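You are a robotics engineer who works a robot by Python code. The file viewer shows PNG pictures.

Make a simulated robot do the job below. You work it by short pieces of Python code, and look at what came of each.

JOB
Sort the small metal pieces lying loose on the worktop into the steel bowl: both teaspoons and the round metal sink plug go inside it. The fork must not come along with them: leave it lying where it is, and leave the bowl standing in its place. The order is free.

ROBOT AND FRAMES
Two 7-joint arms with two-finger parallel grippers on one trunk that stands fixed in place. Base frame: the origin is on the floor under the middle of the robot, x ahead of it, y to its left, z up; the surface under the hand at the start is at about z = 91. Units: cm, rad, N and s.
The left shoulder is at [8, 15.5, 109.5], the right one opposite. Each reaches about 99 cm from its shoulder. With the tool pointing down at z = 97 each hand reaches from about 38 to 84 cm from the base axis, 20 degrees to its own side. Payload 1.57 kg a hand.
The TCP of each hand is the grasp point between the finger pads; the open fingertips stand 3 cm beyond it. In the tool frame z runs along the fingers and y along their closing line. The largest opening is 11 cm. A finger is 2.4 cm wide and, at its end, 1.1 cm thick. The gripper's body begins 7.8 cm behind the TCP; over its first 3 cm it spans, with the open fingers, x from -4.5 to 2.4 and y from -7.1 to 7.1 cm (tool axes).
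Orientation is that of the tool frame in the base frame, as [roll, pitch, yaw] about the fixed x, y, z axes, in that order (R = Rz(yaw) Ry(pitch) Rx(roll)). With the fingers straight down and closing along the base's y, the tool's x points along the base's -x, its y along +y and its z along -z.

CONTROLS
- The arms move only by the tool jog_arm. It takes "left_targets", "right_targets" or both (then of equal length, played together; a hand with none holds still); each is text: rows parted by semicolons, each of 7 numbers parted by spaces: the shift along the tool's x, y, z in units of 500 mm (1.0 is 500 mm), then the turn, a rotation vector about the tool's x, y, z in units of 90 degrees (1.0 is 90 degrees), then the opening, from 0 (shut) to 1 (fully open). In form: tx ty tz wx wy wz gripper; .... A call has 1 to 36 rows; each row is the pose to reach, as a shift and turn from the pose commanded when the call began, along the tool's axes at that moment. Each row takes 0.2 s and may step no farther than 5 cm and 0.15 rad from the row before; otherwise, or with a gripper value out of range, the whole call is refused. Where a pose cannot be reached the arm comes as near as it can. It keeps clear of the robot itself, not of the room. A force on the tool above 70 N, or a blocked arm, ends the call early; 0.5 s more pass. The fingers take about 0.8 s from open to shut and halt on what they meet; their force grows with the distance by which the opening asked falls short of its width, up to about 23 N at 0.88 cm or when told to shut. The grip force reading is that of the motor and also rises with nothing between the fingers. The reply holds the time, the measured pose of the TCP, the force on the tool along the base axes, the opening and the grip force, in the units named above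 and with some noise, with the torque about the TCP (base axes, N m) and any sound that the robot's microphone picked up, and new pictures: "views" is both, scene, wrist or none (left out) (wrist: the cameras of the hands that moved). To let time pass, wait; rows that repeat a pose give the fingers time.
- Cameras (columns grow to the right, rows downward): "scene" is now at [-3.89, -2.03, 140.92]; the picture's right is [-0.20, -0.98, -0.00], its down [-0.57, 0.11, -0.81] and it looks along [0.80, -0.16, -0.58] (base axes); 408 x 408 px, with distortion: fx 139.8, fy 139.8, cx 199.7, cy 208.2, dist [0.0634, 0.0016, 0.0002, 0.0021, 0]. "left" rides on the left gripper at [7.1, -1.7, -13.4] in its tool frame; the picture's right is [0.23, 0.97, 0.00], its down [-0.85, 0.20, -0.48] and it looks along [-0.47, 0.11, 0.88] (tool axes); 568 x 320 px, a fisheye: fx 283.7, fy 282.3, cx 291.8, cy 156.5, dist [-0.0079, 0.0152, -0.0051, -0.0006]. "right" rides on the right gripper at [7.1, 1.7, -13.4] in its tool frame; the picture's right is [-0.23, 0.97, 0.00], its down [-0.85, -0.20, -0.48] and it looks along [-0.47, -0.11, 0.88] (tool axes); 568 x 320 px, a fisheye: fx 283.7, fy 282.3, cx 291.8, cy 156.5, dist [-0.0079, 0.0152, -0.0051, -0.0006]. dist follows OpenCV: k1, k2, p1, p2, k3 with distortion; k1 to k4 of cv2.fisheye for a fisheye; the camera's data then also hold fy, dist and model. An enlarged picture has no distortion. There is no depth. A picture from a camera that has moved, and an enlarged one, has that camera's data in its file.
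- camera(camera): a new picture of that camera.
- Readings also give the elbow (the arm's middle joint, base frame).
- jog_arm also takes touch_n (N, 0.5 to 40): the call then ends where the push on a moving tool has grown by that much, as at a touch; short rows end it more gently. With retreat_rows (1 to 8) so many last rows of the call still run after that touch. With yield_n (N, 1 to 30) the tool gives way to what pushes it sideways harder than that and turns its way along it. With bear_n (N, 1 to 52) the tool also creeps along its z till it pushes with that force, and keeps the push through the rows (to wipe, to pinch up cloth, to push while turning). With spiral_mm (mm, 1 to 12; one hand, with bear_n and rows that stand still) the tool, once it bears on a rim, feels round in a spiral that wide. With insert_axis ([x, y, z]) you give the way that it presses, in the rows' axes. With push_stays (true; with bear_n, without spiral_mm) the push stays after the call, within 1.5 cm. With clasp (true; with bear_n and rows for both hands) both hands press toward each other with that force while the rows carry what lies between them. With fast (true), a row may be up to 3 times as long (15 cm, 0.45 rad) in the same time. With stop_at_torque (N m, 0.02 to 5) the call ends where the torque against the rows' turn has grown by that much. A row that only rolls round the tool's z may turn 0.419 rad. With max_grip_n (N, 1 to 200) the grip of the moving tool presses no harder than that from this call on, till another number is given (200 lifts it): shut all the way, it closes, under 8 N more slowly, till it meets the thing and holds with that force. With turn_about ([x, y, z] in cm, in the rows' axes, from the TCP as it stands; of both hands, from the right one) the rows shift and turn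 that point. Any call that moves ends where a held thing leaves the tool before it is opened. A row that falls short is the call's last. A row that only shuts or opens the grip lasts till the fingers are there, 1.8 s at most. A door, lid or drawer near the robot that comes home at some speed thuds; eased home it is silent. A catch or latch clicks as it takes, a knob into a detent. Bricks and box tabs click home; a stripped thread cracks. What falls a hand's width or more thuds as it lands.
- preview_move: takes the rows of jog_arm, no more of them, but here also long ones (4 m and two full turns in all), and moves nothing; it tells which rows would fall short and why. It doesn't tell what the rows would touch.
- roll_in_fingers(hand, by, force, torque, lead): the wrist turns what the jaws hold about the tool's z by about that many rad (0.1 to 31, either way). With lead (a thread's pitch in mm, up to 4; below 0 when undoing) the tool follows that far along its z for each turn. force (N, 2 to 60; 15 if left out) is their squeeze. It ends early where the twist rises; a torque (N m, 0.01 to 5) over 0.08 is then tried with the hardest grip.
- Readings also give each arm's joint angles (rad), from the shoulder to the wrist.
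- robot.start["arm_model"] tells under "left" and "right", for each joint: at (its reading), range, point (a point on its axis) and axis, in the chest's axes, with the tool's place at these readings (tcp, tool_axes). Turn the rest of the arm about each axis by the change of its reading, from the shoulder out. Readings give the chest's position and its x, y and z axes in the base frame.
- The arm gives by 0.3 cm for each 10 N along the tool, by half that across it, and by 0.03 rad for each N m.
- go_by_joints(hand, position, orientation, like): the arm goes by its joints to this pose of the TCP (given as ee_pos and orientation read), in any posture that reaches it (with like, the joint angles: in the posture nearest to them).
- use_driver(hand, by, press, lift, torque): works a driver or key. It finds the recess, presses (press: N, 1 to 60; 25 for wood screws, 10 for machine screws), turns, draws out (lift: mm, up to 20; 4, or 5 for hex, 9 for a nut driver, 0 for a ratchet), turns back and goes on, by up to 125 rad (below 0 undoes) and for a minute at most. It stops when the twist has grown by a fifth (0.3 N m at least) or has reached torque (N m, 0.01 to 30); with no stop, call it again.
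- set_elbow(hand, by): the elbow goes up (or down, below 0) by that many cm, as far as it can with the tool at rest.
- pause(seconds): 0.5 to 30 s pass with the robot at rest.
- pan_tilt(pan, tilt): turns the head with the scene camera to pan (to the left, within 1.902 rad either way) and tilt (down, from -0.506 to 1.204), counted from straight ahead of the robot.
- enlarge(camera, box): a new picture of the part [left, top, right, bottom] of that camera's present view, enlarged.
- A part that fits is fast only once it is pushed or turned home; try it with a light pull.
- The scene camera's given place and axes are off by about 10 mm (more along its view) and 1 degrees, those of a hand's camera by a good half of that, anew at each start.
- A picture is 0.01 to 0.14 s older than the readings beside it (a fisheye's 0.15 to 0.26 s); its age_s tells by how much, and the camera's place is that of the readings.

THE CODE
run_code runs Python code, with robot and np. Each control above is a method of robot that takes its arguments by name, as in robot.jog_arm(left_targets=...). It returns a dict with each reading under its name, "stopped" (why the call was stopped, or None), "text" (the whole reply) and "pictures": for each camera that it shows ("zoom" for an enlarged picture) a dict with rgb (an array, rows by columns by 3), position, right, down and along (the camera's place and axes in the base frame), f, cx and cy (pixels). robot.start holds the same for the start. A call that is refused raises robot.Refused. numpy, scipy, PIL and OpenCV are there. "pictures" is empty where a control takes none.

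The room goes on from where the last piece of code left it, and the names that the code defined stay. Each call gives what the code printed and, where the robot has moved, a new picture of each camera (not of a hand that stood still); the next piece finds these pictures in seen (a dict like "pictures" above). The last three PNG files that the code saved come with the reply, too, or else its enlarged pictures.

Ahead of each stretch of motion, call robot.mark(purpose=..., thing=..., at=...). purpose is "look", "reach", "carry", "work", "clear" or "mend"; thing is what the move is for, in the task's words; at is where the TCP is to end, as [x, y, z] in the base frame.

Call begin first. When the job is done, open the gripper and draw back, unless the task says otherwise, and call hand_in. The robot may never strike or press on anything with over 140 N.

Request:
begin()

```text
The code runs in /workdir/runs/start0.
time: 0.0
left_ee_pos: [43.35, 2.46, 135.09]
left_orientation: [3.141, -0.002, 3.141]
left_contact_force: [-0.6, 0.0, 1.3]
left_torque: [0.02, 0.0, -0.01]
left_width: 11.01
left_finger_force: 0.1
left_joint angles: [-0.504, 0.075, 0.033, 1.358, -0.143, 1.787, 0.511]
left_elbow: [13.83, 18.51, 148.5]
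right_ee_pos: [37.87, -34.69, 130.2]
right_orientation: [-3.142, -0.002, 3.141]
right_contact_force: [0.1, 0.4, -0.3]
right_torque: [0.01, 0.0, -0.03]
right_width: 11.01
right_finger_force: 0.0
right_joint angles: [0.374, -0.155, -0.002, 1.599, -0.148, 1.637, -0.391]
right_elbow: [5.92, -20.92, 148.51]
chest position: [8.2, -0.08, 109.44]
chest axes: [[1.0, 0.0, -0.0021], [0.0, 1.0, 0.0005], [0.0021, -0.0005, 1.0]]
head pan, tilt: [-0.197, 0.62]
at 0 s; pictures: scene, right, left
```

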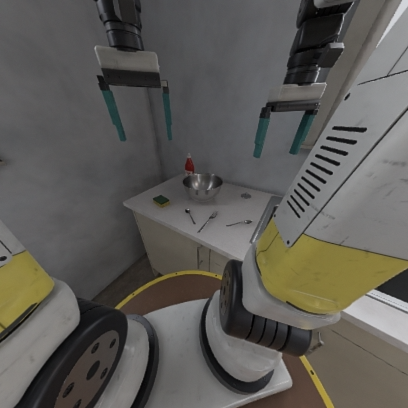

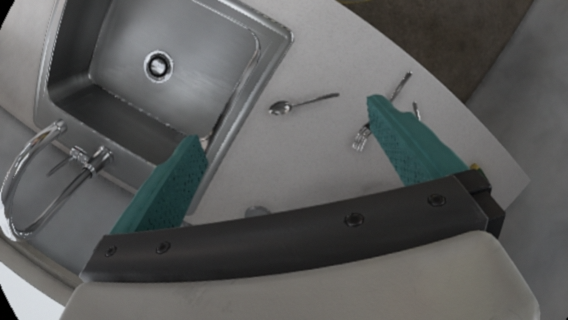

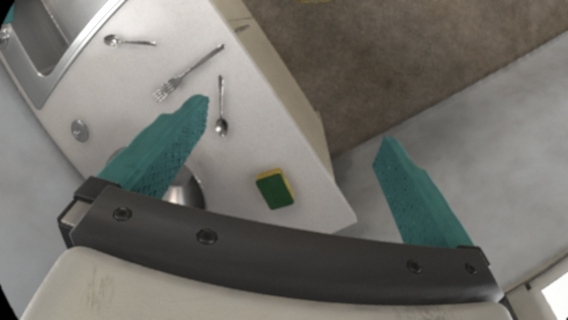

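```python
from PIL import Image
import cv2
print(robot.start.keys())
for k,p in robot.start['pictures'].items():
    print(k,{a:(b if a!='rgb' else b.shape) for a,b in p.items()})
print(robot.start['arm_model'])
z=robot.enlarge(camera='scene',box=[140,145,280,250])
p=z['pictures']['zoom']; print({a:(b if a!='rgb' else b.shape) for a,b in p.items()})
Z0=p
Image.fromarray(p['rgb']).save('z0.png')
```

```text
dict_keys(['stopped', 'text', 'time', 'left_ee_pos', 'left_orientation', 'left_contact_force', 'left_torque', 'left_width', 'left_finger_force', 'left_joint angles', 'left_elbow', 'right_ee_pos', 'right_orientation', 'right_contact_force', 'right_torque', 'right_width', 'right_finger_force', 'right_joint angles', 'right_elbow', 'chest position', 'chest axes', 'head pan, tilt', 'pictures', 'arm_model'])
scene {'position': array([ -3.89,  -2.03, 140.92]), 'right': array([-1.953e-01, -9.807e-01, -1.000e-04]), 'down': array([-0.5719,  0.1139, -0.8124]), 'along': array([ 0.7968, -0.1586, -0.5831]), 'f': 139.8, 'cx': 199.7, 'cy': 208.2, 'fy': 139.8, 'dist': array([0.0634, 0.0016, 0.0002, 0.0021, 0.    ]), 'model': 'radial', 'age_s': 0.046, 'rgb': (408, 408, 3)}
right {'position': array([ 30.75, -32.99, 143.46]), 'right': array([2.272e-01, 9.739e-01, 5.000e-04]), 'down': array([ 0.8553, -0.1998,  0.478 ]), 'along': array([ 0.4656, -0.1083, -0.8783]), 'f': 283.7, 'cx': 291.8, 'cy': 156.5, 'fy': 282.3, 'dist': array([-0.0079,  0.0152, -0.0051, -0.0006]), 'model': 'fisheye', 'age_s': 0.221, 'rgb': (320, 568, 3)}
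left {'position': array([ 36.27,   0.84, 148.57]), 'right': array([-2.272e-01,  9.738e-01, -3.000e-04]), 'down': array([0.8558, 0.1999, 0.4772]), 'along': array([ 0.4649,  0.1082, -0.8788]), 'f': 283.7, 'cx': 291.8, 'cy': 156.5, 'fy': 282.3, 'dist': array([-0.0079,  0.0152, -0.0051, -0.0006]), 'model': 'fisheye', 'age_s': 0.185, 'rgb': (320, 568, 3)}
{'left': {'at': [-0.50457, 0.07557, 0.03281, 1.35752, -0.14382, 1.78774, 0.51191], 'range': [[-2.25147, 2.25147], [-1.46608, 2.05949], [-2.56563, 2.56563], [0.03491, 2.56563], [-2.86234, 2.86234], [-2.00713, 2.00713], [-3.00197, 3.00197]], 'point': [[-0.2, 13.16, -14.79], [-0.23, 15.56, 0.02], [0.52, 17.01, 11.67], [5.58, 18.4, 38.89], [14.6, 13.97, 45.05], [34.71, 2.66, 50.21], [34.74, 2.65, 43.21]], 'axis': [[-0.0021, 0.1598, 0.9871], [0.4837, 0.8642, -0.1389], [-0.0641, -0.1233, -0.9903], [0.5121, 0.8477, -0.1387], [-0.8507, 0.4782, -0.2183], [0.4898, 0.8718, 0.0011], [-0.0033, 0.0005, 1.0]], 'slides': [False, False, False, False, False, False, False], 'tcp': [34.79, 2.64, 25.91], 'tool_axes': [[-1.0, 0.0, -0.0033], [0.0, 1.0, -0.0005], [0.0033, -0.0005, -1.0]]}, 'right': {'at': [0.37385, -0.15516, -0.00175, 1.5989, -0.14888, 1.63694, -0.39008], 'range': [[-2.25147, 2.25147], [-1.46608, 2.05949], [-2.56563, 2.56563], [0.03491, 2.56563], [-2.86234, 2.86234], [-2.00713, 2.00713], [-3.00197, 3.00197]], 'point': [[-0.2, -13.06, -14.77], [-0.23, -15.44, 0.04], [-1.95, -16.63, 11.62], [-2.41, -20.88, 39.01], [7.4, -25.54, 43.58], [29.22, -34.51, 45.21], [29.24, -34.51, 38.21]], 'axis': [[0.0021, 0.1588, -0.9873], [0.3649, 0.9191, 0.1486], [-0.1459, -0.1012, 0.9841], [0.3665, 0.9184, 0.1488], [0.9226, -0.3794, 0.0692], [0.3803, 0.9249, 0.0008], [0.0032, -0.0005, -1.0]], 'slides': [False, False, False, False, False, False, False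], 'tcp': [29.29, -34.52, 20.91], 'tool_axes': [[-1.0, -0.0001, -0.0032], [-0.0001, 1.0, -0.0005], [0.0032, -0.0005, -1.0]]}}
{'position': array([ -3.89,  -2.03, 140.92]), 'right': array([-1.953e-01, -9.807e-01, -1.000e-04]), 'down': array([-0.5719,  0.1139, -0.8124]), 'along': array([ 0.7968, -0.1586, -0.5831]), 'f': 414.5, 'cx': 175.4, 'cy': 234.8, 'age_s': 0.046, 'rgb': (408, 408, 3)}
at 0 s; pictures: z0.png
```

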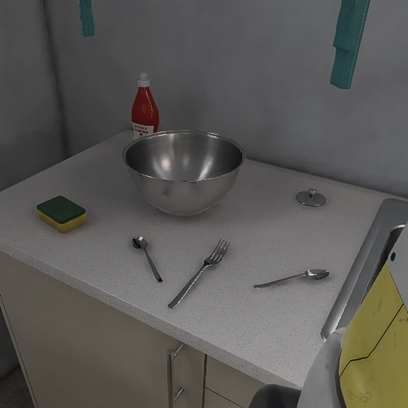

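```python
def zoom(cam,box,name=None,scale=2):
    p=robot.enlarge(camera=cam,box=box)['pictures']['zoom']
    if name:
        im=Image.fromarray(p['rgb']); im=im.resize((int(im.width*scale),int(im.height*scale)),Image.LANCZOS); im.save(name)
    print(name,{a:(b if a!='rgb' else b.shape) for a,b in p.items()})
    return p
ZS=zoom('scene',[178,165,258,245],'zs.png')
ZL=zoom('left',[50,10,260,170],'zl.png')
ZR=zoom('right',[225,55,435,225],'zr.png')
```

```text
zs.png {'position': array([ -3.89,  -2.03, 140.92]), 'right': array([-1.953e-01, -9.807e-01, -1.000e-04]), 'down': array([-0.5719,  0.1139, -0.8124]), 'along': array([ 0.7968, -0.1586, -0.5831]), 'f': 717.2, 'cx': 112.0, 'cy': 220.0, 'age_s': 0.046, 'rgb': (408, 408, 3)}
zl.png {'position': array([ 36.27,   0.84, 148.57]), 'right': array([-2.272e-01,  9.738e-01, -3.000e-04]), 'down': array([0.8558, 0.1999, 0.4772]), 'along': array([ 0.4649,  0.1082, -0.8788]), 'f': 470.8, 'cx': 620.9, 'cy': 457.8, 'age_s': 0.185, 'rgb': (568, 568, 3)}
zr.png {'position': array([ 30.75, -32.99, 143.46]), 'right': array([2.272e-01, 9.739e-01, 5.000e-04]), 'down': array([ 0.8553, -0.1998,  0.478 ]), 'along': array([ 0.4656, -0.1083, -0.8783]), 'f': 681.5, 'cx': 171.2, 'cy': 332.4, 'age_s': 0.221, 'rgb': (568, 568, 3)}
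at 0 s; pictures: zs.png, zl.png, zr.png
```

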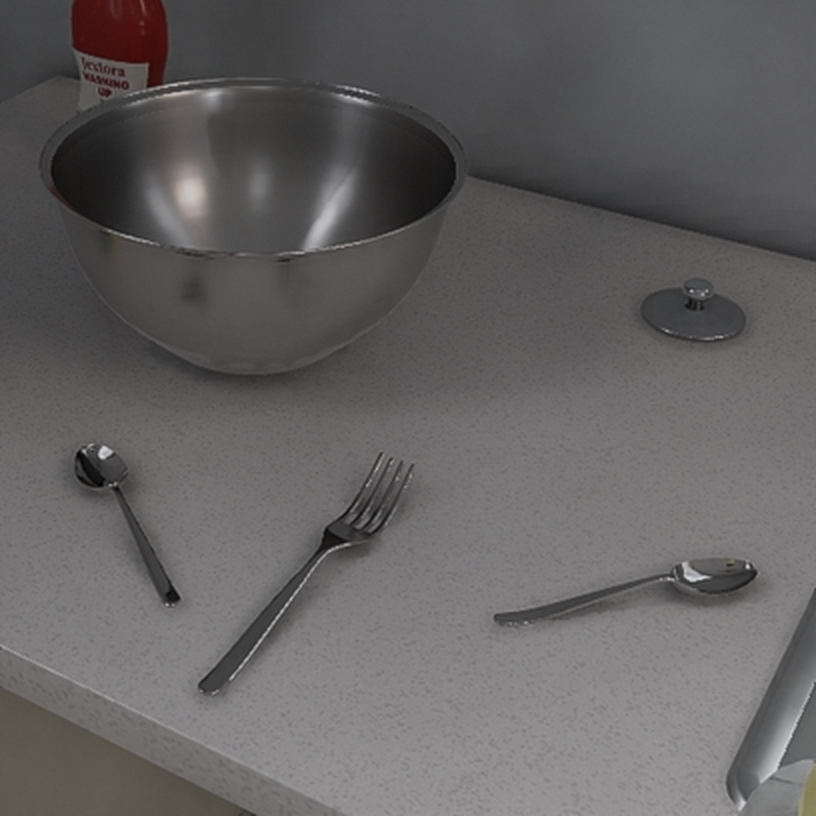

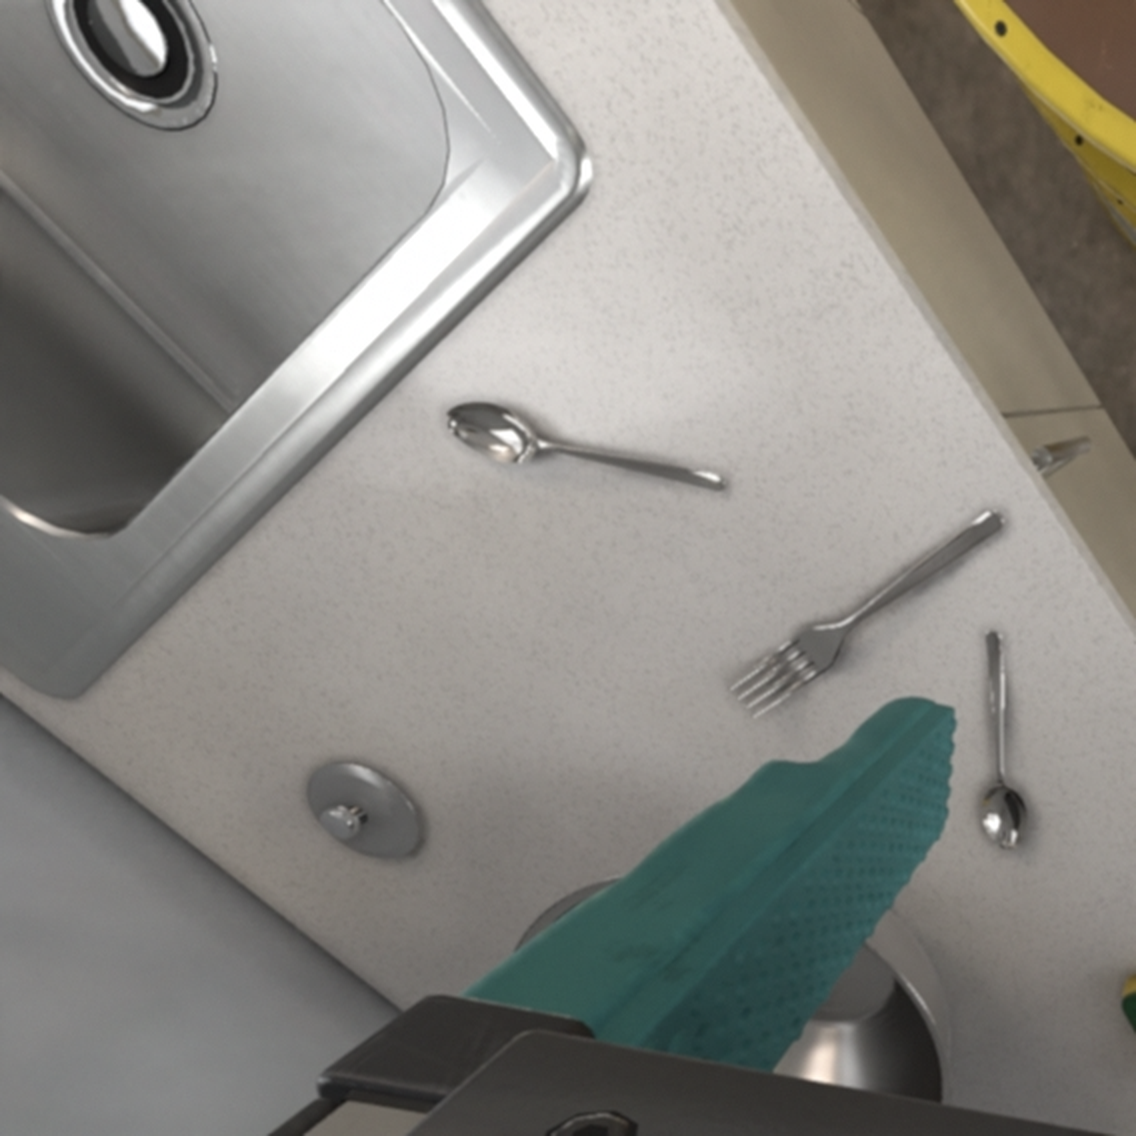

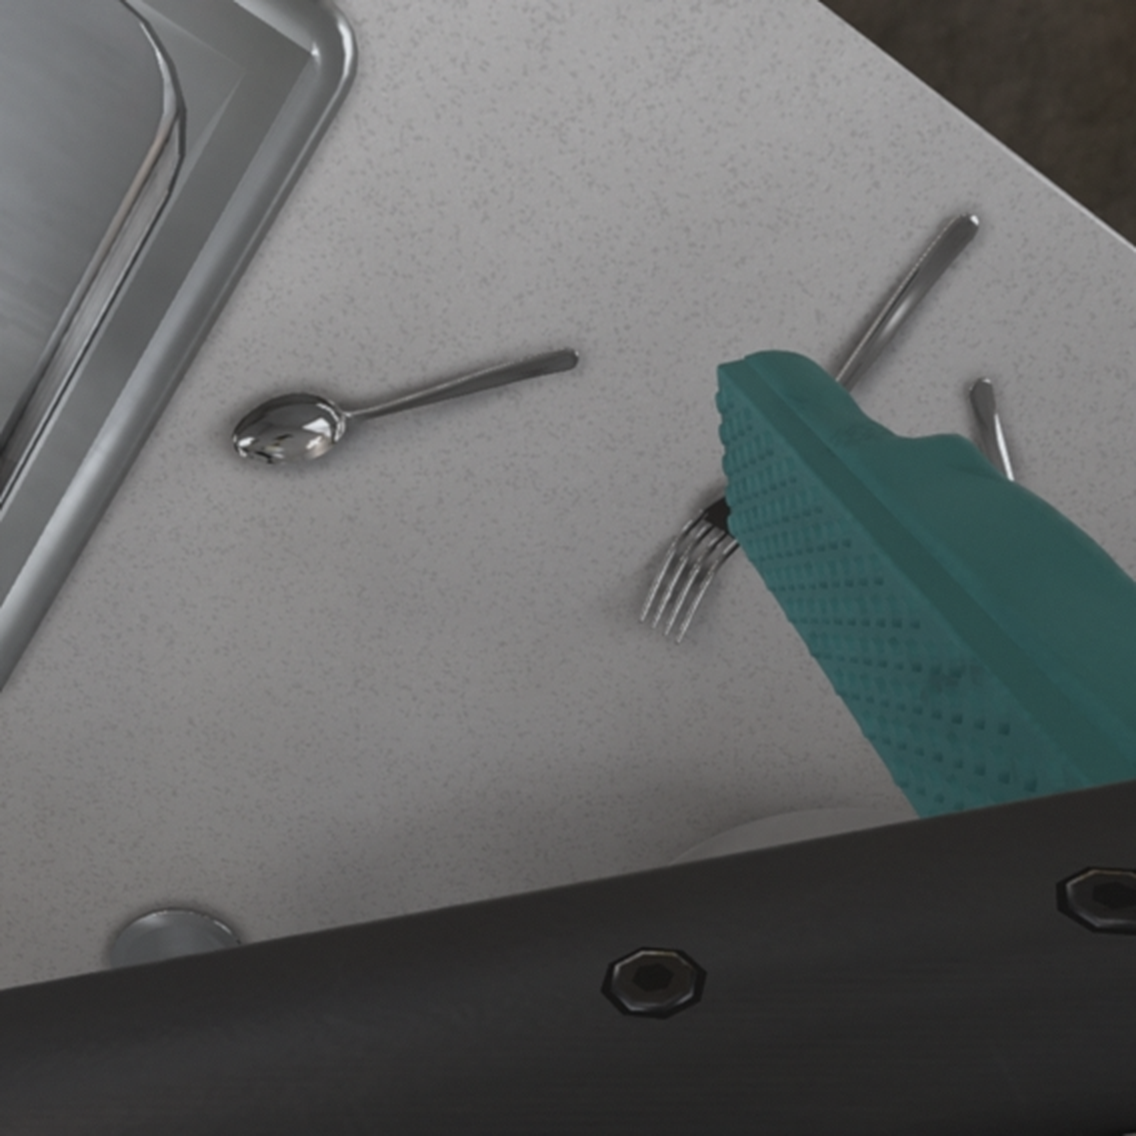

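```python
def ray(p,u,v,s=2):
    u=(u+0.5)/s-0.5; v=(v+0.5)/s-0.5
    d=p['along']+p['right']*(u-p['cx'])/p['f']+p['down']*(v-p['cy'])/p['f']
    return np.array(p['position'],float),d/np.linalg.norm(d)
def onz(p,u,v,z,s=2):
    o,d=ray(p,u,v,s); return o+d*(z-o[2])/d[2]
def tri(*rs):
    A=np.zeros((3,3));b=np.zeros(3)
    for o,d in rs:
        M=np.eye(3)-np.outer(d,d);A+=M;b+=M@o
    x=np.linalg.solve(A,b)
    return x,[round(float(np.linalg.norm(np.cross(x-o,d))),2) for o,d in rs]
def proj(p,X,s=2):
    d=np.array(X)-p['position']; z=d@p['along']
    return np.array([(p['cx']+p['f']*(d@p['right'])/z+0.5)*s-0.5,(p['cy']+p['f']*(d@p['down'])/z+0.5)*s-0.5])
np.set_printoptions(precision=2,suppress=True)
pts={'A_end':[(495,619),(726,484),(579,357)],'A_tip':[(758,572),(447,418),(233,440)],'A_neck':[(672,576),(540,443),(347,416)],
'F_end':[(205,690),(998,516),(974,218)],'F_t1':[(413,464),(731,689),(642,621)],'F_t4':[(381,453),(755,716),(679,641)],
'B_end':[(174,603),(993,632),(981,380)],'B_tip':[(88,445),(1008,848)],'B_neck':[(116,488),(1002,785)],
'P_top':[(698,286),(339,822)],'P_c':[(693,314),(365,809)]}
for k,v in pts.items():
    rs=[ray(p,*q) for p,q in zip([ZS,ZL,ZR],v)]
    print(k,*tri(*rs),[onz(p,*q,91.3) for p,q in zip([ZS,ZL,ZR],v)])
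    if len(rs)==3: print('    LR',*tri(*rs[1:]))
rim=[(40,168),(468,165),(260,78),(260,259),(100,107),(400,104),(110,233),(400,231)]
for z in [98,100,102,104]:
    P=np.array([onz(ZS,*q,z) for q in rim])[:,:2]
    A=np.c_[2*P,np.ones(len(P))];s=np.linalg.lstsq(A,(P**2).sum(1),rcond=None)[0]
    r=np.sqrt(s[2]+s[0]**2+s[1]**2);print(z,s[:2],r,np.linalg.norm(P-s[:2],axis=1)-r)
print(onz(ZS,255,375,91))
print('wall',onz(ZS,470,176,91),onz(ZS,815,260,91),onz(ZL,0,695,91),onz(ZL,400,1012,91))
print('edge',onz(ZS,0,648,91),onz(ZS,335,815,91))
```

```text
A_end [ 47.33 -26.92  89.83] [0.36, 0.52, 0.48] [array([ 46.06, -25.92,  91.3 ]), array([ 46.54, -26.16,  91.3 ]), array([ 47.22, -27.41,  91.3 ])]
    LR [ 47.3  -27.13  89.58] [0.46, 0.46]
A_tip [ 47.16 -41.2   90.86] [0.15, 0.48, 0.44] [array([ 46.8 , -40.73,  91.3 ]), array([ 46.6 , -40.68,  91.3 ]), array([ 47.42, -41.37,  91.3 ])]
    LR [ 47.16 -41.34  90.68] [0.45, 0.45]
A_neck [ 47.25 -36.37  91.14] [0.28, 0.52, 0.44] [array([ 47.38, -36.15,  91.3 ]), array([ 46.74, -35.96,  91.3 ]), array([ 47.49, -36.71,  91.3 ])]
    LR [ 47.31 -36.66  90.49] [0.43, 0.43]
F_end [ 45.5  -11.44  89.61] [0.55, 0.54, 0.46] [array([ 44.06, -10.62,  91.3 ]), array([ 44.75, -11.31,  91.3 ]), array([ 45.37, -12.42,  91.3 ])]
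    LR [ 45.39 -11.74  89.73] [0.41, 0.41]
F_t1 [ 58.73 -26.08  91.61] [0.54, 0.54, 0.51] [array([ 59.49, -25.79,  91.3 ]), array([ 58.28, -26.18,  91.3 ]), array([ 59.21, -26.46,  91.3 ])]
    LR [ 58.74 -26.38  91.28] [0.44, 0.44]
F_t4 [ 60.11 -24.63  91.59] [0.6, 0.52, 0.51] [array([ 60.89, -24.28,  91.3 ]), array([ 59.68, -24.77,  91.3 ]), array([ 60.54, -25.02,  91.3 ])]
    LR [ 60.11 -24.96  91.27] [0.4, 0.4]
B_end [ 52.2  -11.09  89.4 ] [0.63, 0.53, 0.46] [array([ 50.42, -10.2 ,  91.3 ]), array([ 51.21, -10.92,  91.3 ]), array([ 51.7 , -12.22,  91.3 ])]
    LR [ 52.09 -11.41  89.37] [0.37, 0.37]
B_tip [64.92 -7.97 91.5 ] [0.47, 0.47] [array([65.04, -7.53, 91.3 ]), array([65.09, -8.48, 91.3 ])]
B_neck [60.67 -8.96 91.32] [0.38, 0.38] [array([60.59, -8.59, 91.3 ]), array([60.73, -9.35, 91.3 ])]
P_top [ 71.53 -49.06  93.87] [0.05, 0.05] [array([ 75.59, -51.55,  91.3 ]), array([ 73.21, -51.47,  91.3 ])]
P_c [ 71.56 -49.18  91.7 ] [0.07, 0.07] [array([ 72.11, -49.46,  91.3 ]), array([ 71.83, -49.62,  91.3 ])]
98 [ 88.06 -22.43] 14.857495969954543 [ 0.18  0.2   0.04  0.11 -0.22  0.   -0.   -0.32]
100 [ 83.77 -21.48] 14.165161581792379 [ 0.17  0.19  0.04  0.11 -0.21  0.   -0.   -0.3 ]
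102 [ 79.49 -20.53] 13.472827193630577 [ 0.16  0.18  0.04  0.1  -0.2   0.   -0.   -0.29]
104 [ 75.2  -19.58] 12.780492805468489 [ 0.15  0.17  0.03  0.1  -0.19  0.   -0.   -0.27]
[ 70.97 -18.91  91.  ]
wall [ 96.2  -42.06  91.  ] [ 77.94 -61.89  91.  ] [ 69.04 -70.28  91.  ] [ 88.66 -50.67  91.  ]
edge [49.17 -1.22 91.  ] [ 35.81 -14.86  91.  ]
at 0 s; pictures: none, as the robot has not moved
```

```python
ZP=zoom('scene',[226,176,266,216],'zp.png')
ZB=zoom('left',[90,130,230,240],'zb.png')
ZW=zoom('scene',[200,20,408,228],'zw.png')
```

```text
zp.png {'position': array([ -3.89,  -2.03, 140.92]), 'right': array([-0.2 , -0.98, -0.  ]), 'down': array([-0.57,  0.11, -0.81]), 'along': array([ 0.8 , -0.16, -0.58]), 'f': 1431.7, 'cx': -263.5, 'cy': 328.0, 'age_s': 0.046, 'rgb': (408, 408, 3)}
zb.png {'position': array([ 36.27,   0.84, 148.57]), 'right': array([-0.23,  0.97, -0.  ]), 'down': array([0.86, 0.2 , 0.48]), 'along': array([ 0.46,  0.11, -0.88]), 'f': 842.7, 'cx': 755.1, 'cy': 174.7, 'age_s': 0.185, 'rgb': (568, 568, 3)}
zw.png {'position': array([ -3.89,  -2.03, 140.92]), 'right': array([-0.2 , -0.98, -0.  ]), 'down': array([-0.57,  0.11, -0.81]), 'along': array([ 0.8 , -0.16, -0.58]), 'f': 298.3, 'cx': 9.2, 'cy': 365.7, 'age_s': 0.046, 'rgb': (408, 408, 3)}
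at 0 s; pictures: zp.png, zb.png, zw.png
```

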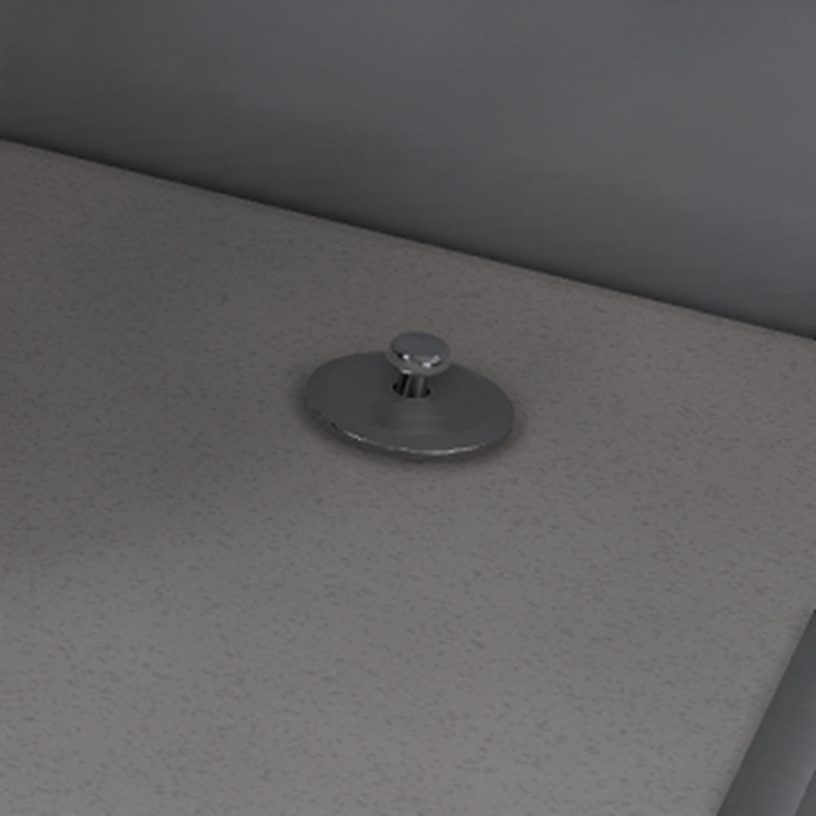

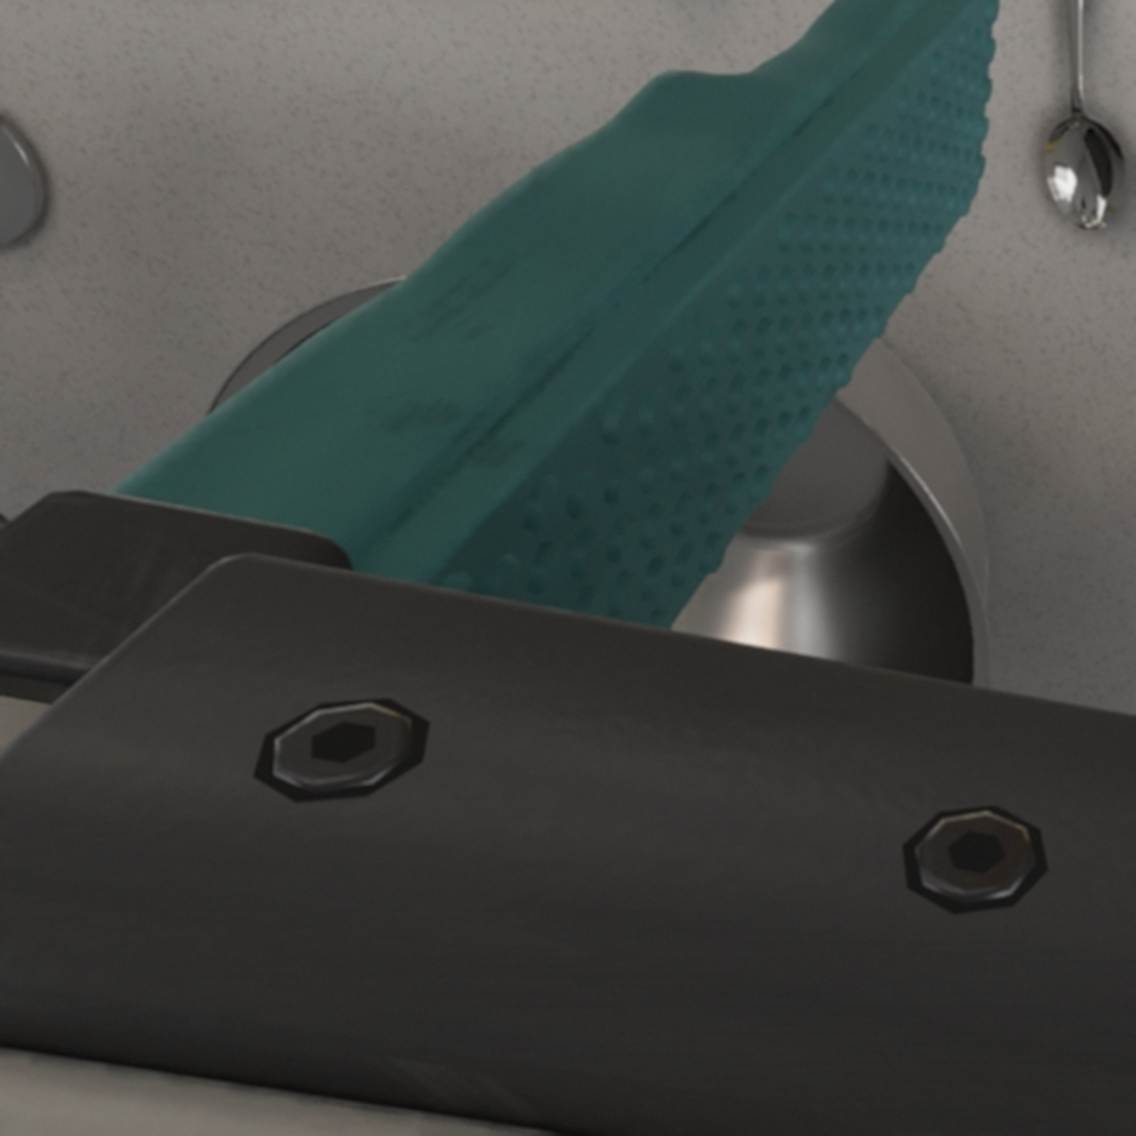

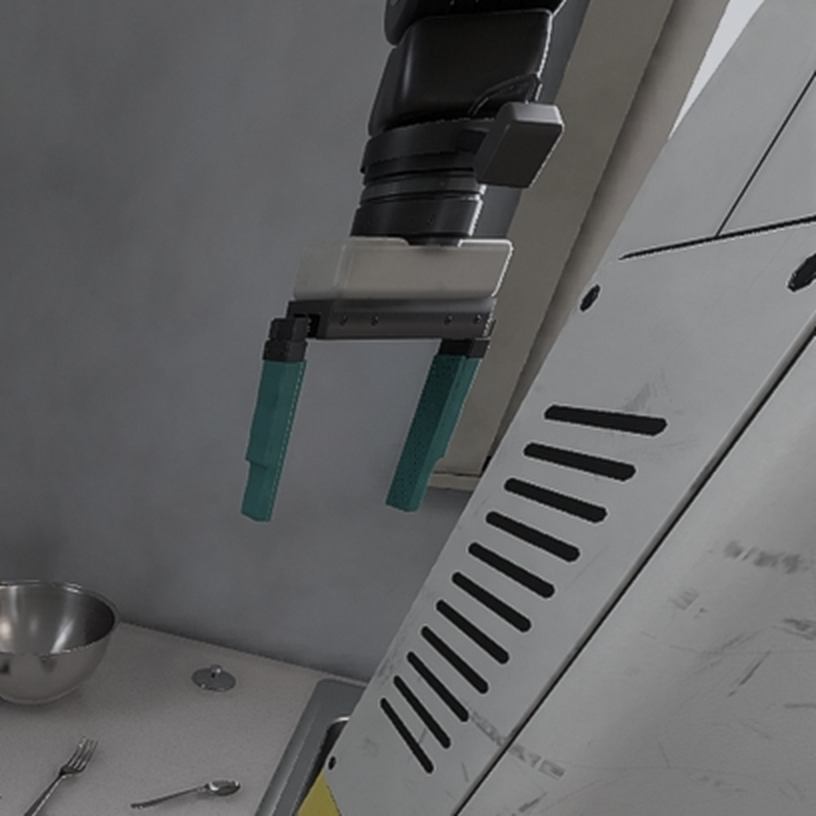

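```python
from scipy.optimize import least_squares
from scipy.spatial.transform import Rotation as Rot, Slerp
rimL=[(210,412),(250,358),(320,305),(400,278),(842,396),(900,452),(950,523),(980,600),(988,670)]
def res(x):
    r=[np.linalg.norm(onz(ZS,*q,x[2])[:2]-x[:2])-x[3] for q in rim]
    r+=[np.linalg.norm(onz(ZB,*q,x[2])[:2]-x[:2])-x[3] for q in rimL]
    return r
s=least_squares(res,[75,-19,104,12.8]);print(s.x,s.fun)
o,d=ray(ZW,432,478)
for c in (135,139):
    t=(c-(o[0]-o[1]))/(d[0]-d[1]);print('sill',o+t*d)
print('plug',[onz(ZP,*q,91.6) for q in [(305,397),(515,416),(420,456)]], [onz(ZP,*q,93.7) for q in [(387,353),(450,353),(419,353)]])

def Rdown(yaw,tilt=0):
    # yaw (deg): heading of tool -x ; tilt (deg): fingers lean toward heading
    R0=np.diag([-1.,1,-1])
    return Rot.from_euler('z',yaw,degrees=True).as_matrix()@Rot.from_euler('y',-tilt,degrees=True).as_matrix()@R0
cmd={h:dict(p=np.array(robot.start[h+'_ee_pos'],float),R=Rot.from_euler('xyz',robot.start[h+'_orientation']).as_matrix(),g=1.0) for h in('left','right')}
def rows_txt(h,poses):
    c=cmd[h];out=[]
    for p,R,g in poses:
        t=c['R'].T@(np.array(p)-c['p'])/50
        w=Rot.from_matrix(c['R'].T@R).as_rotvec()/(np.pi/2)
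        out.append(' '.join('%.5f'%v for v in [*t,*w,min(1,max(0,g))]))
    return '; '.join(out)
print(robot.preview_move(right_targets=rows_txt('right',[([69,-47,106],Rdown(-30),.5),([71.6,-49.2,95],Rdown(-30),.5),([71.6,-49.2,112],Rdown(-30),.5),([76,-20,112],Rdown(0),.5),([76,-20,96],Rdown(0),.5),([76,-20,112],Rdown(0),.5),([47,-34,105],Rdown(-90),.5),([47,-34,94],Rdown(-90),.5),([76,-20,112],Rdown(-45),.5),([56,-10,94],Rdown(13,15),.5)]))['text'])
```

```text
[ 77.43 -20.68 102.96  13.05] [ 0.85 -0.31 -0.    0.31  0.31 -0.43  0.56 -0.47  0.34  0.27  0.28  0.21
 -0.2  -0.29 -0.4  -0.5  -0.53]
sill [ 65.26 -69.74 122.78]
sill [ 67.28 -71.72 122.25]
plug [array([ 72.77, -45.95,  91.6 ]), array([ 70.23, -52.31,  91.6 ]), array([ 68.49, -48.02,  91.6 ])] [array([ 71.65, -47.97,  93.7 ]), array([ 71.24, -50.02,  93.7 ]), array([ 71.44, -49.01,  93.7 ])]
right hand would fall short: row 3, 4 (row 3: the arm is stretched; short by 7.4 cm and 0.0 rad; another posture of the arm reaches the last pose)
at 0 s; pictures: scene
```

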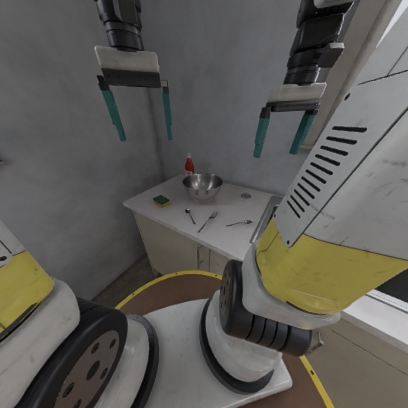

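```python
from scipy.interpolate import PchipInterpolator
def plan(h,wps,step=3.8,rstep=0.125,nmin=4):
    """smooth path from the commanded pose through waypoints (p,R,g), eased at both ends"""
    c=cmd[h]
    W=[(c['p'],c['R'],c['g'])]+[(np.array(p,float),R,g) for p,R,g in wps]
    P=np.array([w[0] for w in W]);G=np.array([w[2] for w in W])
    V=np.array([Rot.from_matrix(c['R'].T@w[1]).as_rotvec() for w in W])
    d=np.maximum(np.maximum(np.linalg.norm(np.diff(P,axis=0),axis=1)/step,np.linalg.norm(np.diff(V,axis=0),axis=1)/rstep),1e-3)
    t=np.r_[0,np.cumsum(d)]
    f=PchipInterpolator(t,np.c_[P,V,G]);tt=np.linspace(0,t[-1],1500);X=f(tt)
    ds=np.maximum(np.maximum(np.linalg.norm(np.diff(X[:,:3],axis=0),axis=1)/step,np.linalg.norm(np.diff(X[:,3:6],axis=0),axis=1)/rstep),1e-9)
    S=np.r_[0,np.cumsum(ds)]
    n=nmin
    while True:
        k=np.arange(n);w=np.minimum(1,np.minimum((k+1)/3,(n-k)/3.5))
        if w.sum()>=S[-1]:break
        n+=1
    ss=np.cumsum(w)/w.sum()*S[-1]
    Y=f(np.interp(ss,S,tt))
    return [(y[:3],c['R']@Rot.from_rotvec(y[3:6]).as_matrix(),float(y[6])) for y in Y]
def run(h,poses,**kw):
    r=robot.jog_arm(**{h+'_targets':rows_txt(h,poses)},**kw)
    c=cmd[h];p,R,g=poses[-1]
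    if r['stopped']:
        c['p']=np.array(r[h+'_ee_pos'],float);c['R']=Rot.from_euler('xyz',r[h+'_orientation']).as_matrix();c['g']=g
    else: c['p']=np.array(p,float);c['R']=R;c['g']=g
    print('\n'.join(l for l in r['text'].split('\n') if not l.startswith(('left_' if h=='right' else 'right_','chest','head'))));print('stopped',r['stopped'],'cmd',c['p'])
    return r
def prev(h,poses):
    print(len(poses),'rows:',robot.preview_move(**{h+'_targets':rows_txt(h,poses)})['text'])
RP=Rdown(-28,10)
knob=np.array([71.55,-49.1,93.5])
pre=knob-RP[:,2]*8.5
path=plan('right',[(pre-RP[:,2]*6+np.array([-1.5,.7,0]),RP,.5),(pre,RP,.5)])
for p in path:print(p[0],round(p[2],2))
prev('right',path)
prev('right',path+[(knob-RP[:,2]*2,RP,.5),(knob-RP[:,2]*8,RP,.5),([71,-45,107],Rdown(-24,10),.5),([73,-38,110],Rdown(-18,10),.5),([75,-29,110.5],Rdown(-10,10),.5),([77,-20,109],Rdown(-5,10),.5),([77,-20,96],Rdown(-5,10),.5)])
print(proj(ZW,[30.75,-32.99,143.46]),proj(ZW,[37.87,-34.69+5.5,127.2]),proj(ZW,[37.87,-34.69-5.5,127.2]))
```

```text
[ 38.98 -35.13 129.91] 0.98
[ 41.18 -36.01 129.24] 0.93
[ 44.42 -37.3  128.05] 0.86
[ 47.58 -38.58 126.63] 0.79
[ 50.63 -39.82 124.96] 0.73
[ 53.56 -41.02 123.07] 0.68
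[ 56.35 -42.18 120.96] 0.63
[ 59.   -43.3  118.64] 0.58
[ 61.48 -44.36 116.13] 0.55
[ 63.8  -45.38 113.45] 0.52
[ 65.95 -46.35 110.61] 0.51
[ 67.92 -47.26 107.63] 0.5
[ 69.22 -47.89 104.82] 0.5
[ 69.92 -48.24 102.86] 0.5
[ 70.25 -48.41 101.87] 0.5
15 rows: every row is in reach
22 rows: every row is in reach
[472.58 243.54] [260.79 524.71] [387.87 516.55]
at 0 s; pictures: scene
```

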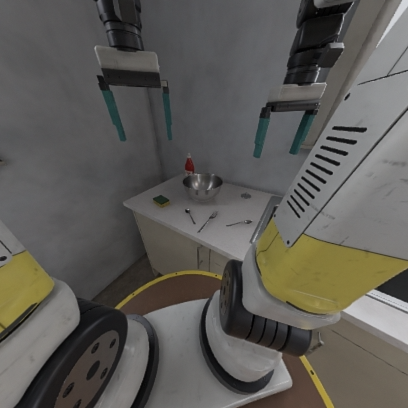

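```python
robot.mark(purpose='reach',thing='round metal sink plug',at=[71.2,-48.9,95.4])
r=run('right',path)
W1=zoom('right',[190,50,410,230],'w1.png',scale=2)
S1=zoom('scene',[222,165,270,213],'s1.png')
```

```text
time: 4.1
right_ee_pos: [69.96, -48.12, 102.0]
right_orientation: [3.136, 0.175, 2.656]
right_contact_force: [-0.6, 0.2, 0.4]
right_torque: [0.01, -0.01, -0.03]
right_width: 5.6
right_finger_force: 0.1
right_joint angles: [0.414, 0.744, -0.061, 1.082, -0.113, 1.07, 0.063]
right_elbow: [34.95, -31.66, 133.51]
right joints allow a turn about the tool's z of: [3.316, -3.316]
stopped None cmd [ 70.25 -48.41 101.87]
w1.png {'position': array([ 62.45, -42.25, 113.83]), 'right': array([0.65, 0.76, 0.04]), 'down': array([ 0.58, -0.53,  0.62]), 'along': array([ 0.49, -0.38, -0.78]), 'f': 657.9, 'cx': 260.3, 'cy': 329.6, 'age_s': 0.215, 'rgb': (568, 568, 3)}
s1.png {'position': array([ -3.75,  -2.08, 140.92]), 'right': array([-0.2 , -0.98, -0.  ]), 'down': array([-0.57,  0.11, -0.81]), 'along': array([ 0.8 , -0.16, -0.58]), 'f': 1197.1, 'cx': -186.3, 'cy': 366.7, 'age_s': 0.04, 'rgb': (408, 408, 3)}
at 4 s; pictures: scene, right, w1.png, s1.png
```

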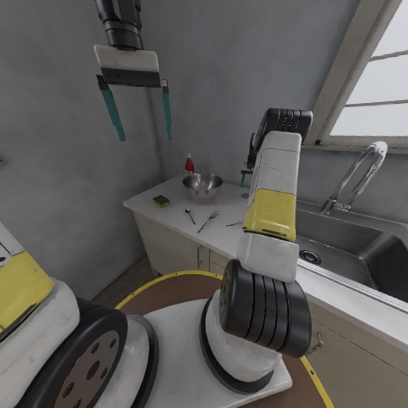

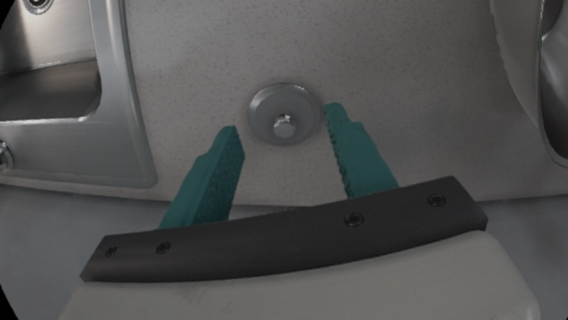

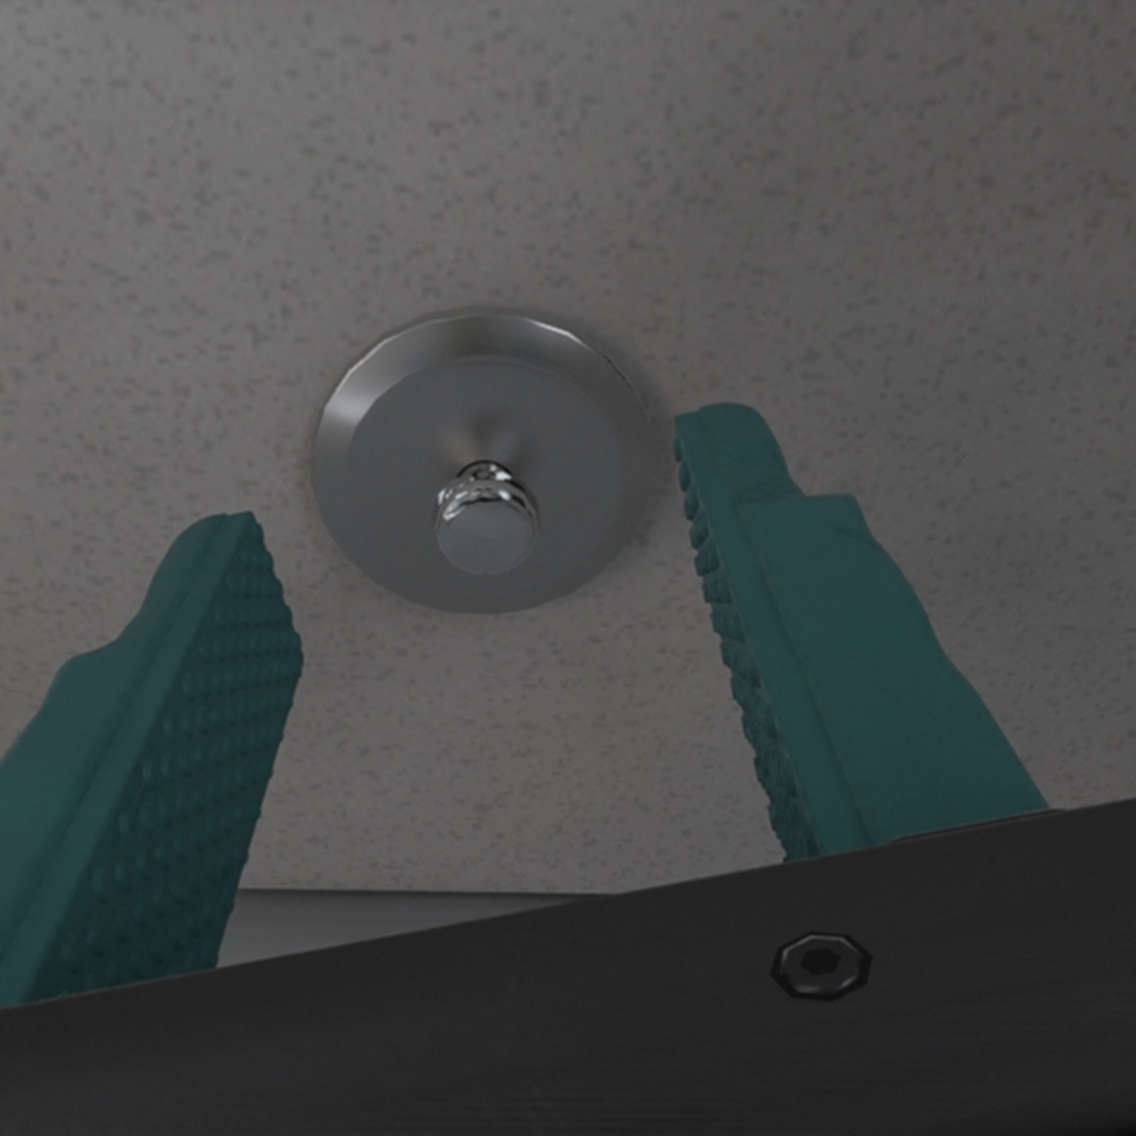

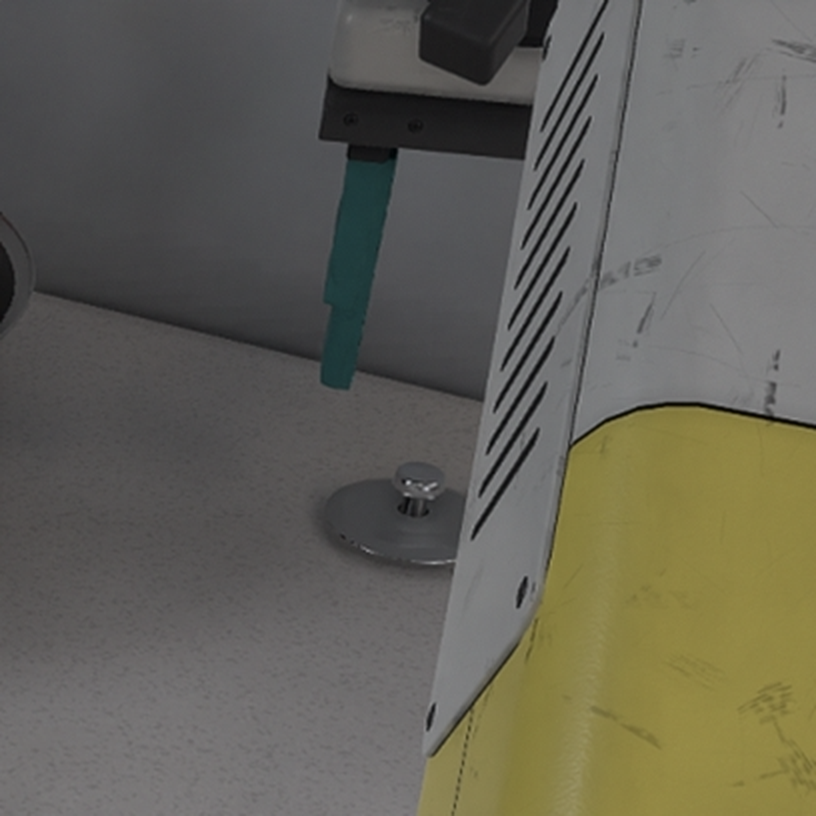

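```python
def pose(r,h='right'): return np.array(r[h+'_ee_pos'],float),Rot.from_euler('xyz',r[h+'_orientation']).as_matrix()
r1=robot.camera(camera='right');print(r1['text'])
p1,R1=pose(r)
for x in (1.2,0.7,0,-1.2):
    print(x,[proj(W1,p1+R1@np.array([x,y,3.])) for y in (-2.8,0,2.8)])
print('top',tri(ray(W1,487,536),ray(ZP,419,345)),tri(ray(W1,487,536),ray(ZL,339,822)))
print('disc',tri(ray(W1,483,472),ray(ZP,410,402)),tri(ray(W1,483,472),ray(ZL,365,809)))
for z in (93,93.5,94,94.5):
    X=onz(W1,487,536,z);print(z,X,R1.T@(X-p1))
d=[(312,465),(483,307),(653,452),(485,613),(365,353),(602,353),(367,575),(600,573)]
dR=[(108,955),(130,920),(175,909),(215,917),(240,940)]
def circ(P):
    P=np.array(P)[:,:2];A=np.c_[2*P,np.ones(len(P))];s=np.linalg.lstsq(A,(P**2).sum(1),rcond=None)[0];return s[:2],np.sqrt(s[2]+s[0]**2+s[1]**2)
for z in (90.5,91,91.5,92):
    print(z,circ([onz(W1,*q,z) for q in d]),circ([onz(ZR,*q,z) for q in dR]),circ([onz(ZP,*q,z) for q in [(305,397),(515,416),(420,456),(360,352),(480,375),(345,438)]]))
print('finger in scene',[proj(S1,p1+R1@np.array([x,y,3.])) for x,y in ((0.7,2.8),(0.7,3.9))])
```

```text
taken
1.2 [array([292.34, 525.93]), array([495.97, 480.74]), array([707.04, 433.9 ])]
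0.7 [array([303.8 , 559.24]), array([504.92, 515.25]), array([713.28, 469.66])]
0 [array([319.34, 604.44]), array([517.04, 562.04]), array([721.74, 518.13])]
-1.2 [array([344.73, 678.25]), array([536.83, 638.38]), array([735.52, 597.15])]
top (array([ 73.09, -50.49,  92.92]), [0.45, 0.45]) (array([ 73.61, -51.7 ,  91.06]), [0.22, 0.22])
disc (array([ 72.97, -50.49,  90.74]), [0.39, 0.39]) (array([ 73.32, -51.46,  89.2 ]), [0.17, 0.17])
93 [ 72.87 -50.87  93.  ] [-2.23 -1.13  9.53]
93.5 [ 72.62 -50.67  93.5 ] [-2.   -1.06  8.98]
94 [ 72.37 -50.46  94.  ] [-1.78 -0.99  8.43]
94.5 [ 72.12 -50.25  94.5 ] [-1.55 -0.92  7.89]
90.5 (array([ 72.95, -50.96]), np.float64(3.497994043893641)) (array([ 73.56, -51.46]), np.float64(3.525642584576892)) (array([ 73.44, -50.25]), np.float64(3.553629135330818))
91 (array([ 72.73, -50.77]), np.float64(3.4230263189926275)) (array([ 73.16, -51.28]), np.float64(3.4923566840432674)) (array([ 72.67, -49.77]), np.float64(3.518388862271098))
91.5 (array([ 72.5 , -50.58]), np.float64(3.348058594091658)) (array([ 72.75, -51.11]), np.float64(3.459070783509198)) (array([ 71.9 , -49.29]), np.float64(3.483148589211717))
92 (array([ 72.28, -50.4 ]), np.float64(3.2730908691903187)) (array([ 72.35, -50.93]), np.float64(3.4257848829757345)) (array([ 71.14, -48.82]), np.float64(3.4479083161527524))
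finger in scene [array([365.08, 371.81]), array([335.39, 367.89])]
at 4 s; pictures: none, as the robot has not moved
```

```python
def zq(cam,box): 
    p=robot.enlarge(camera=cam,box=box)['pictures']['zoom'];p['cam']=cam;return p
for p,c in ((ZS,'scene'),(ZP,'scene'),(S1,'scene'),(ZW,'scene'),(ZL,'left'),(ZB,'left'),(ZR,'right'),(W1,'right')):p['cam']=c
W1b=zq('right',[130,0,330,200]);W1c=zq('right',[310,0,510,200])
L1=zq('left',[95,20,175,100]);L2=zq('left',[165,35,275,145]);L3=zq('left',[70,70,150,150])
S2=zq('scene',[180,198,225,243]);S3=zq('scene',[208,190,253,235])
X0,Y0,SC=35,-68,20
gx,gy=np.meshgrid(X0+np.arange(55*SC)/SC,Y0+np.arange(72*SC)/SC)
def rect(p,z=91):
    d=np.stack([gx,gy,np.full_like(gx,z)],-1)-p['position'];zz=d@p['along']
    u=p['cx']+p['f']*(d@p['right'])/zz;v=p['cy']+p['f']*(d@p['down'])/zz
    g=cv2.cvtColor(p['rgb'],cv2.COLOR_RGB2GRAY).astype(np.float32)
    im=cv2.remap(g,u.astype(np.float32),v.astype(np.float32),cv2.INTER_CUBIC,borderMode=cv2.BORDER_REPLICATE)
    ok=(u>2)&(v>2)&(u<g.shape[1]-3)&(v<g.shape[0]-3)&(zz>0)
    hp=(cv2.GaussianBlur(im,(0,0),1.5)-cv2.GaussianBlur(im,(0,0),6))/(cv2.GaussianBlur(im,(0,0),6)+5)
    return hp*ok,ok,im*ok
views=dict(ZS=ZS,ZP=ZP,S2=S2,S3=S3,L1=L1,L2=L2,L3=L3,ZB=ZB,ZR=ZR,W1=W1,W1b=W1b,W1c=W1c)
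RC={k:rect(p) for k,p in views.items()}
def match(a,b,h=36,sr=55,thr=0.5):
    A,oa,_=RC[a];B,ob,_=RC[b];out=[]
    for j in range(h+sr,A.shape[0]-h-sr,50):
        for i in range(h+sr,A.shape[1]-h-sr,50):
            if not oa[j-h:j+h+1,i-h:i+h+1].all() or not ob[j-h:j+h+1,i-h:i+h+1].all():continue
            T=A[j-h:j+h+1,i-h:i+h+1].astype(np.float32)
            if np.abs(T).max()>0.12:continue
            m=cv2.matchTemplate(B[j-h-sr:j+h+sr+1,i-h-sr:i+h+sr+1].astype(np.float32),T,cv2.TM_CCOEFF_NORMED)
            _,mx,_,l=cv2.minMaxLoc(m)
            m2=m.copy();cv2.circle(m2,l,8,-1,-1)
            if mx>thr and m2.max()<0.7*mx:
                Pa=[X0+i/SC,Y0+j/SC,91];Pb=[X0+(i+l[0]-sr)/SC,Y0+(j+l[1]-sr)/SC,91]
                out.append((a,proj(views[a],Pa),b,proj(views[b],Pb),np.array(Pb)-Pa))
    return out
import itertools
M=[]
for a,b in itertools.combinations(views,2):
    if np.linalg.norm(views[a]['position']-views[b]['position'])<2:continue
    m=match(a,b)
    if m:print(a,b,len(m),np.median([q[4] for q in m],0),np.std([q[4] for q in m],0))
    M+=m
Image.fromarray(np.hstack([RC[k][2] for k in('ZR','W1c','S3')]).clip(0,255).astype(np.uint8)).resize((1650,720)).save('rect.png')
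im=Image.fromarray(robot.start['pictures']['right']['rgb']).crop((170,120,230,180)).resize((720,720),Image.BICUBIC);im.save('tip.png')
```

```text
ZS L1 46 [ 0.3  -0.35  0.  ] [0.15 0.13 0.  ]
ZS L2 9 [ 0.8  -0.75  0.  ] [0.11 0.16 0.  ]
ZS L3 64 [ 0.15 -0.35  0.  ] [0.13 0.14 0.  ]
ZS ZB 28 [ 0.13 -0.5   0.  ] [0.3 0.3 0. ]
ZS ZR 102 [ 0.95 -1.6   0.  ] [0.16 0.21 0.  ]
ZS W1 4 [ 0.43 -1.3   0.  ] [0.1  0.09 0.  ]
ZS W1b 6 [ 0.43 -1.07  0.  ] [0.07 0.12 0.  ]
ZS W1c 22 [ 0.55 -1.6   0.  ] [0.04 0.14 0.  ]
ZP L1 15 [ 0.15 -0.25  0.  ] [0.07 0.09 0.  ]
ZP L3 49 [ 0.05 -0.3   0.  ] [0.09 0.15 0.  ]
ZP ZB 17 [ 0.05 -0.45  0.  ] [0.08 0.06 0.  ]
ZP ZR 47 [ 0.8  -1.45  0.  ] [0.08 0.15 0.  ]
ZP W1 5 [ 0.4 -1.3  0. ] [0.08 0.17 0.  ]
ZP W1b 14 [ 0.38 -0.92  0.  ] [0.06 0.17 0.  ]
ZP W1c 9 [ 0.55 -1.45  0.  ] [0.03 0.09 0.  ]
S2 L1 2 [ 0.5  -0.52  0.  ] [0.   0.02 0.  ]
S2 L2 10 [ 0.8  -0.77  0.  ] [0.11 0.14 0.  ]
S2 ZB 6 [ 0.7 -1.1  0. ] [0.14 0.17 0.  ]
S2 ZR 22 [ 1.1  -1.87  0.  ] [0.12 0.16 0.  ]
S3 L1 32 [ 0.35 -0.4   0.  ] [0.12 0.1  0.  ]
S3 L2 2 [ 0.6  -0.52  0.  ] [0.   0.02 0.  ]
S3 L3 52 [ 0.23 -0.4   0.  ] [0.12 0.1  0.  ]
S3 ZB 21 [ 0.1 -0.5  0. ] [0.1  0.09 0.  ]
S3 ZR 63 [ 0.95 -1.65  0.  ] [0.11 0.14 0.  ]
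S3 W1 2 [ 0.58 -1.37  0.  ] [0.03 0.07 0.  ]
S3 W1b 1 [ 0.5 -1.1  0. ] [0. 0. 0.]
S3 W1c 18 [ 0.6  -1.55  0.  ] [0.04 0.13 0.  ]
L1 ZR 45 [ 0.65 -1.2   0.  ] [0.03 0.04 0.  ]
L2 ZR 1 [ 0.6  -1.35  0.  ] [0. 0. 0.]
L3 ZR 62 [ 0.7  -1.25  0.  ] [0.05 0.06 0.  ]
L3 W1 2 [ 0.5  -0.95  0.  ] [0. 0. 0.]
L3 W1b 5 [ 0.5  -0.85  0.  ] [0.   0.02 0.  ]
L3 W1c 6 [ 0.5  -0.95  0.  ] [0.02 0.02 0.  ]
ZB ZR 12 [ 0.75 -1.3   0.  ] [0.04 0.03 0.  ]
ZB W1 2 [ 0.5  -0.95  0.  ] [0. 0. 0.]
ZB W1c 6 [ 0.5  -0.95  0.  ] [0.   0.02 0.  ]
ZR W1 4 [-0.3   0.48  0.  ] [0.   0.02 0.  ]
ZR W1b 11 [-0.25  0.5   0.  ] [0.02 0.02 0.  ]
ZR W1c 2 [-0.27  0.4   0.  ] [0.02 0.   0.  ]
at 4 s; pictures: rect.png, tip.png
```

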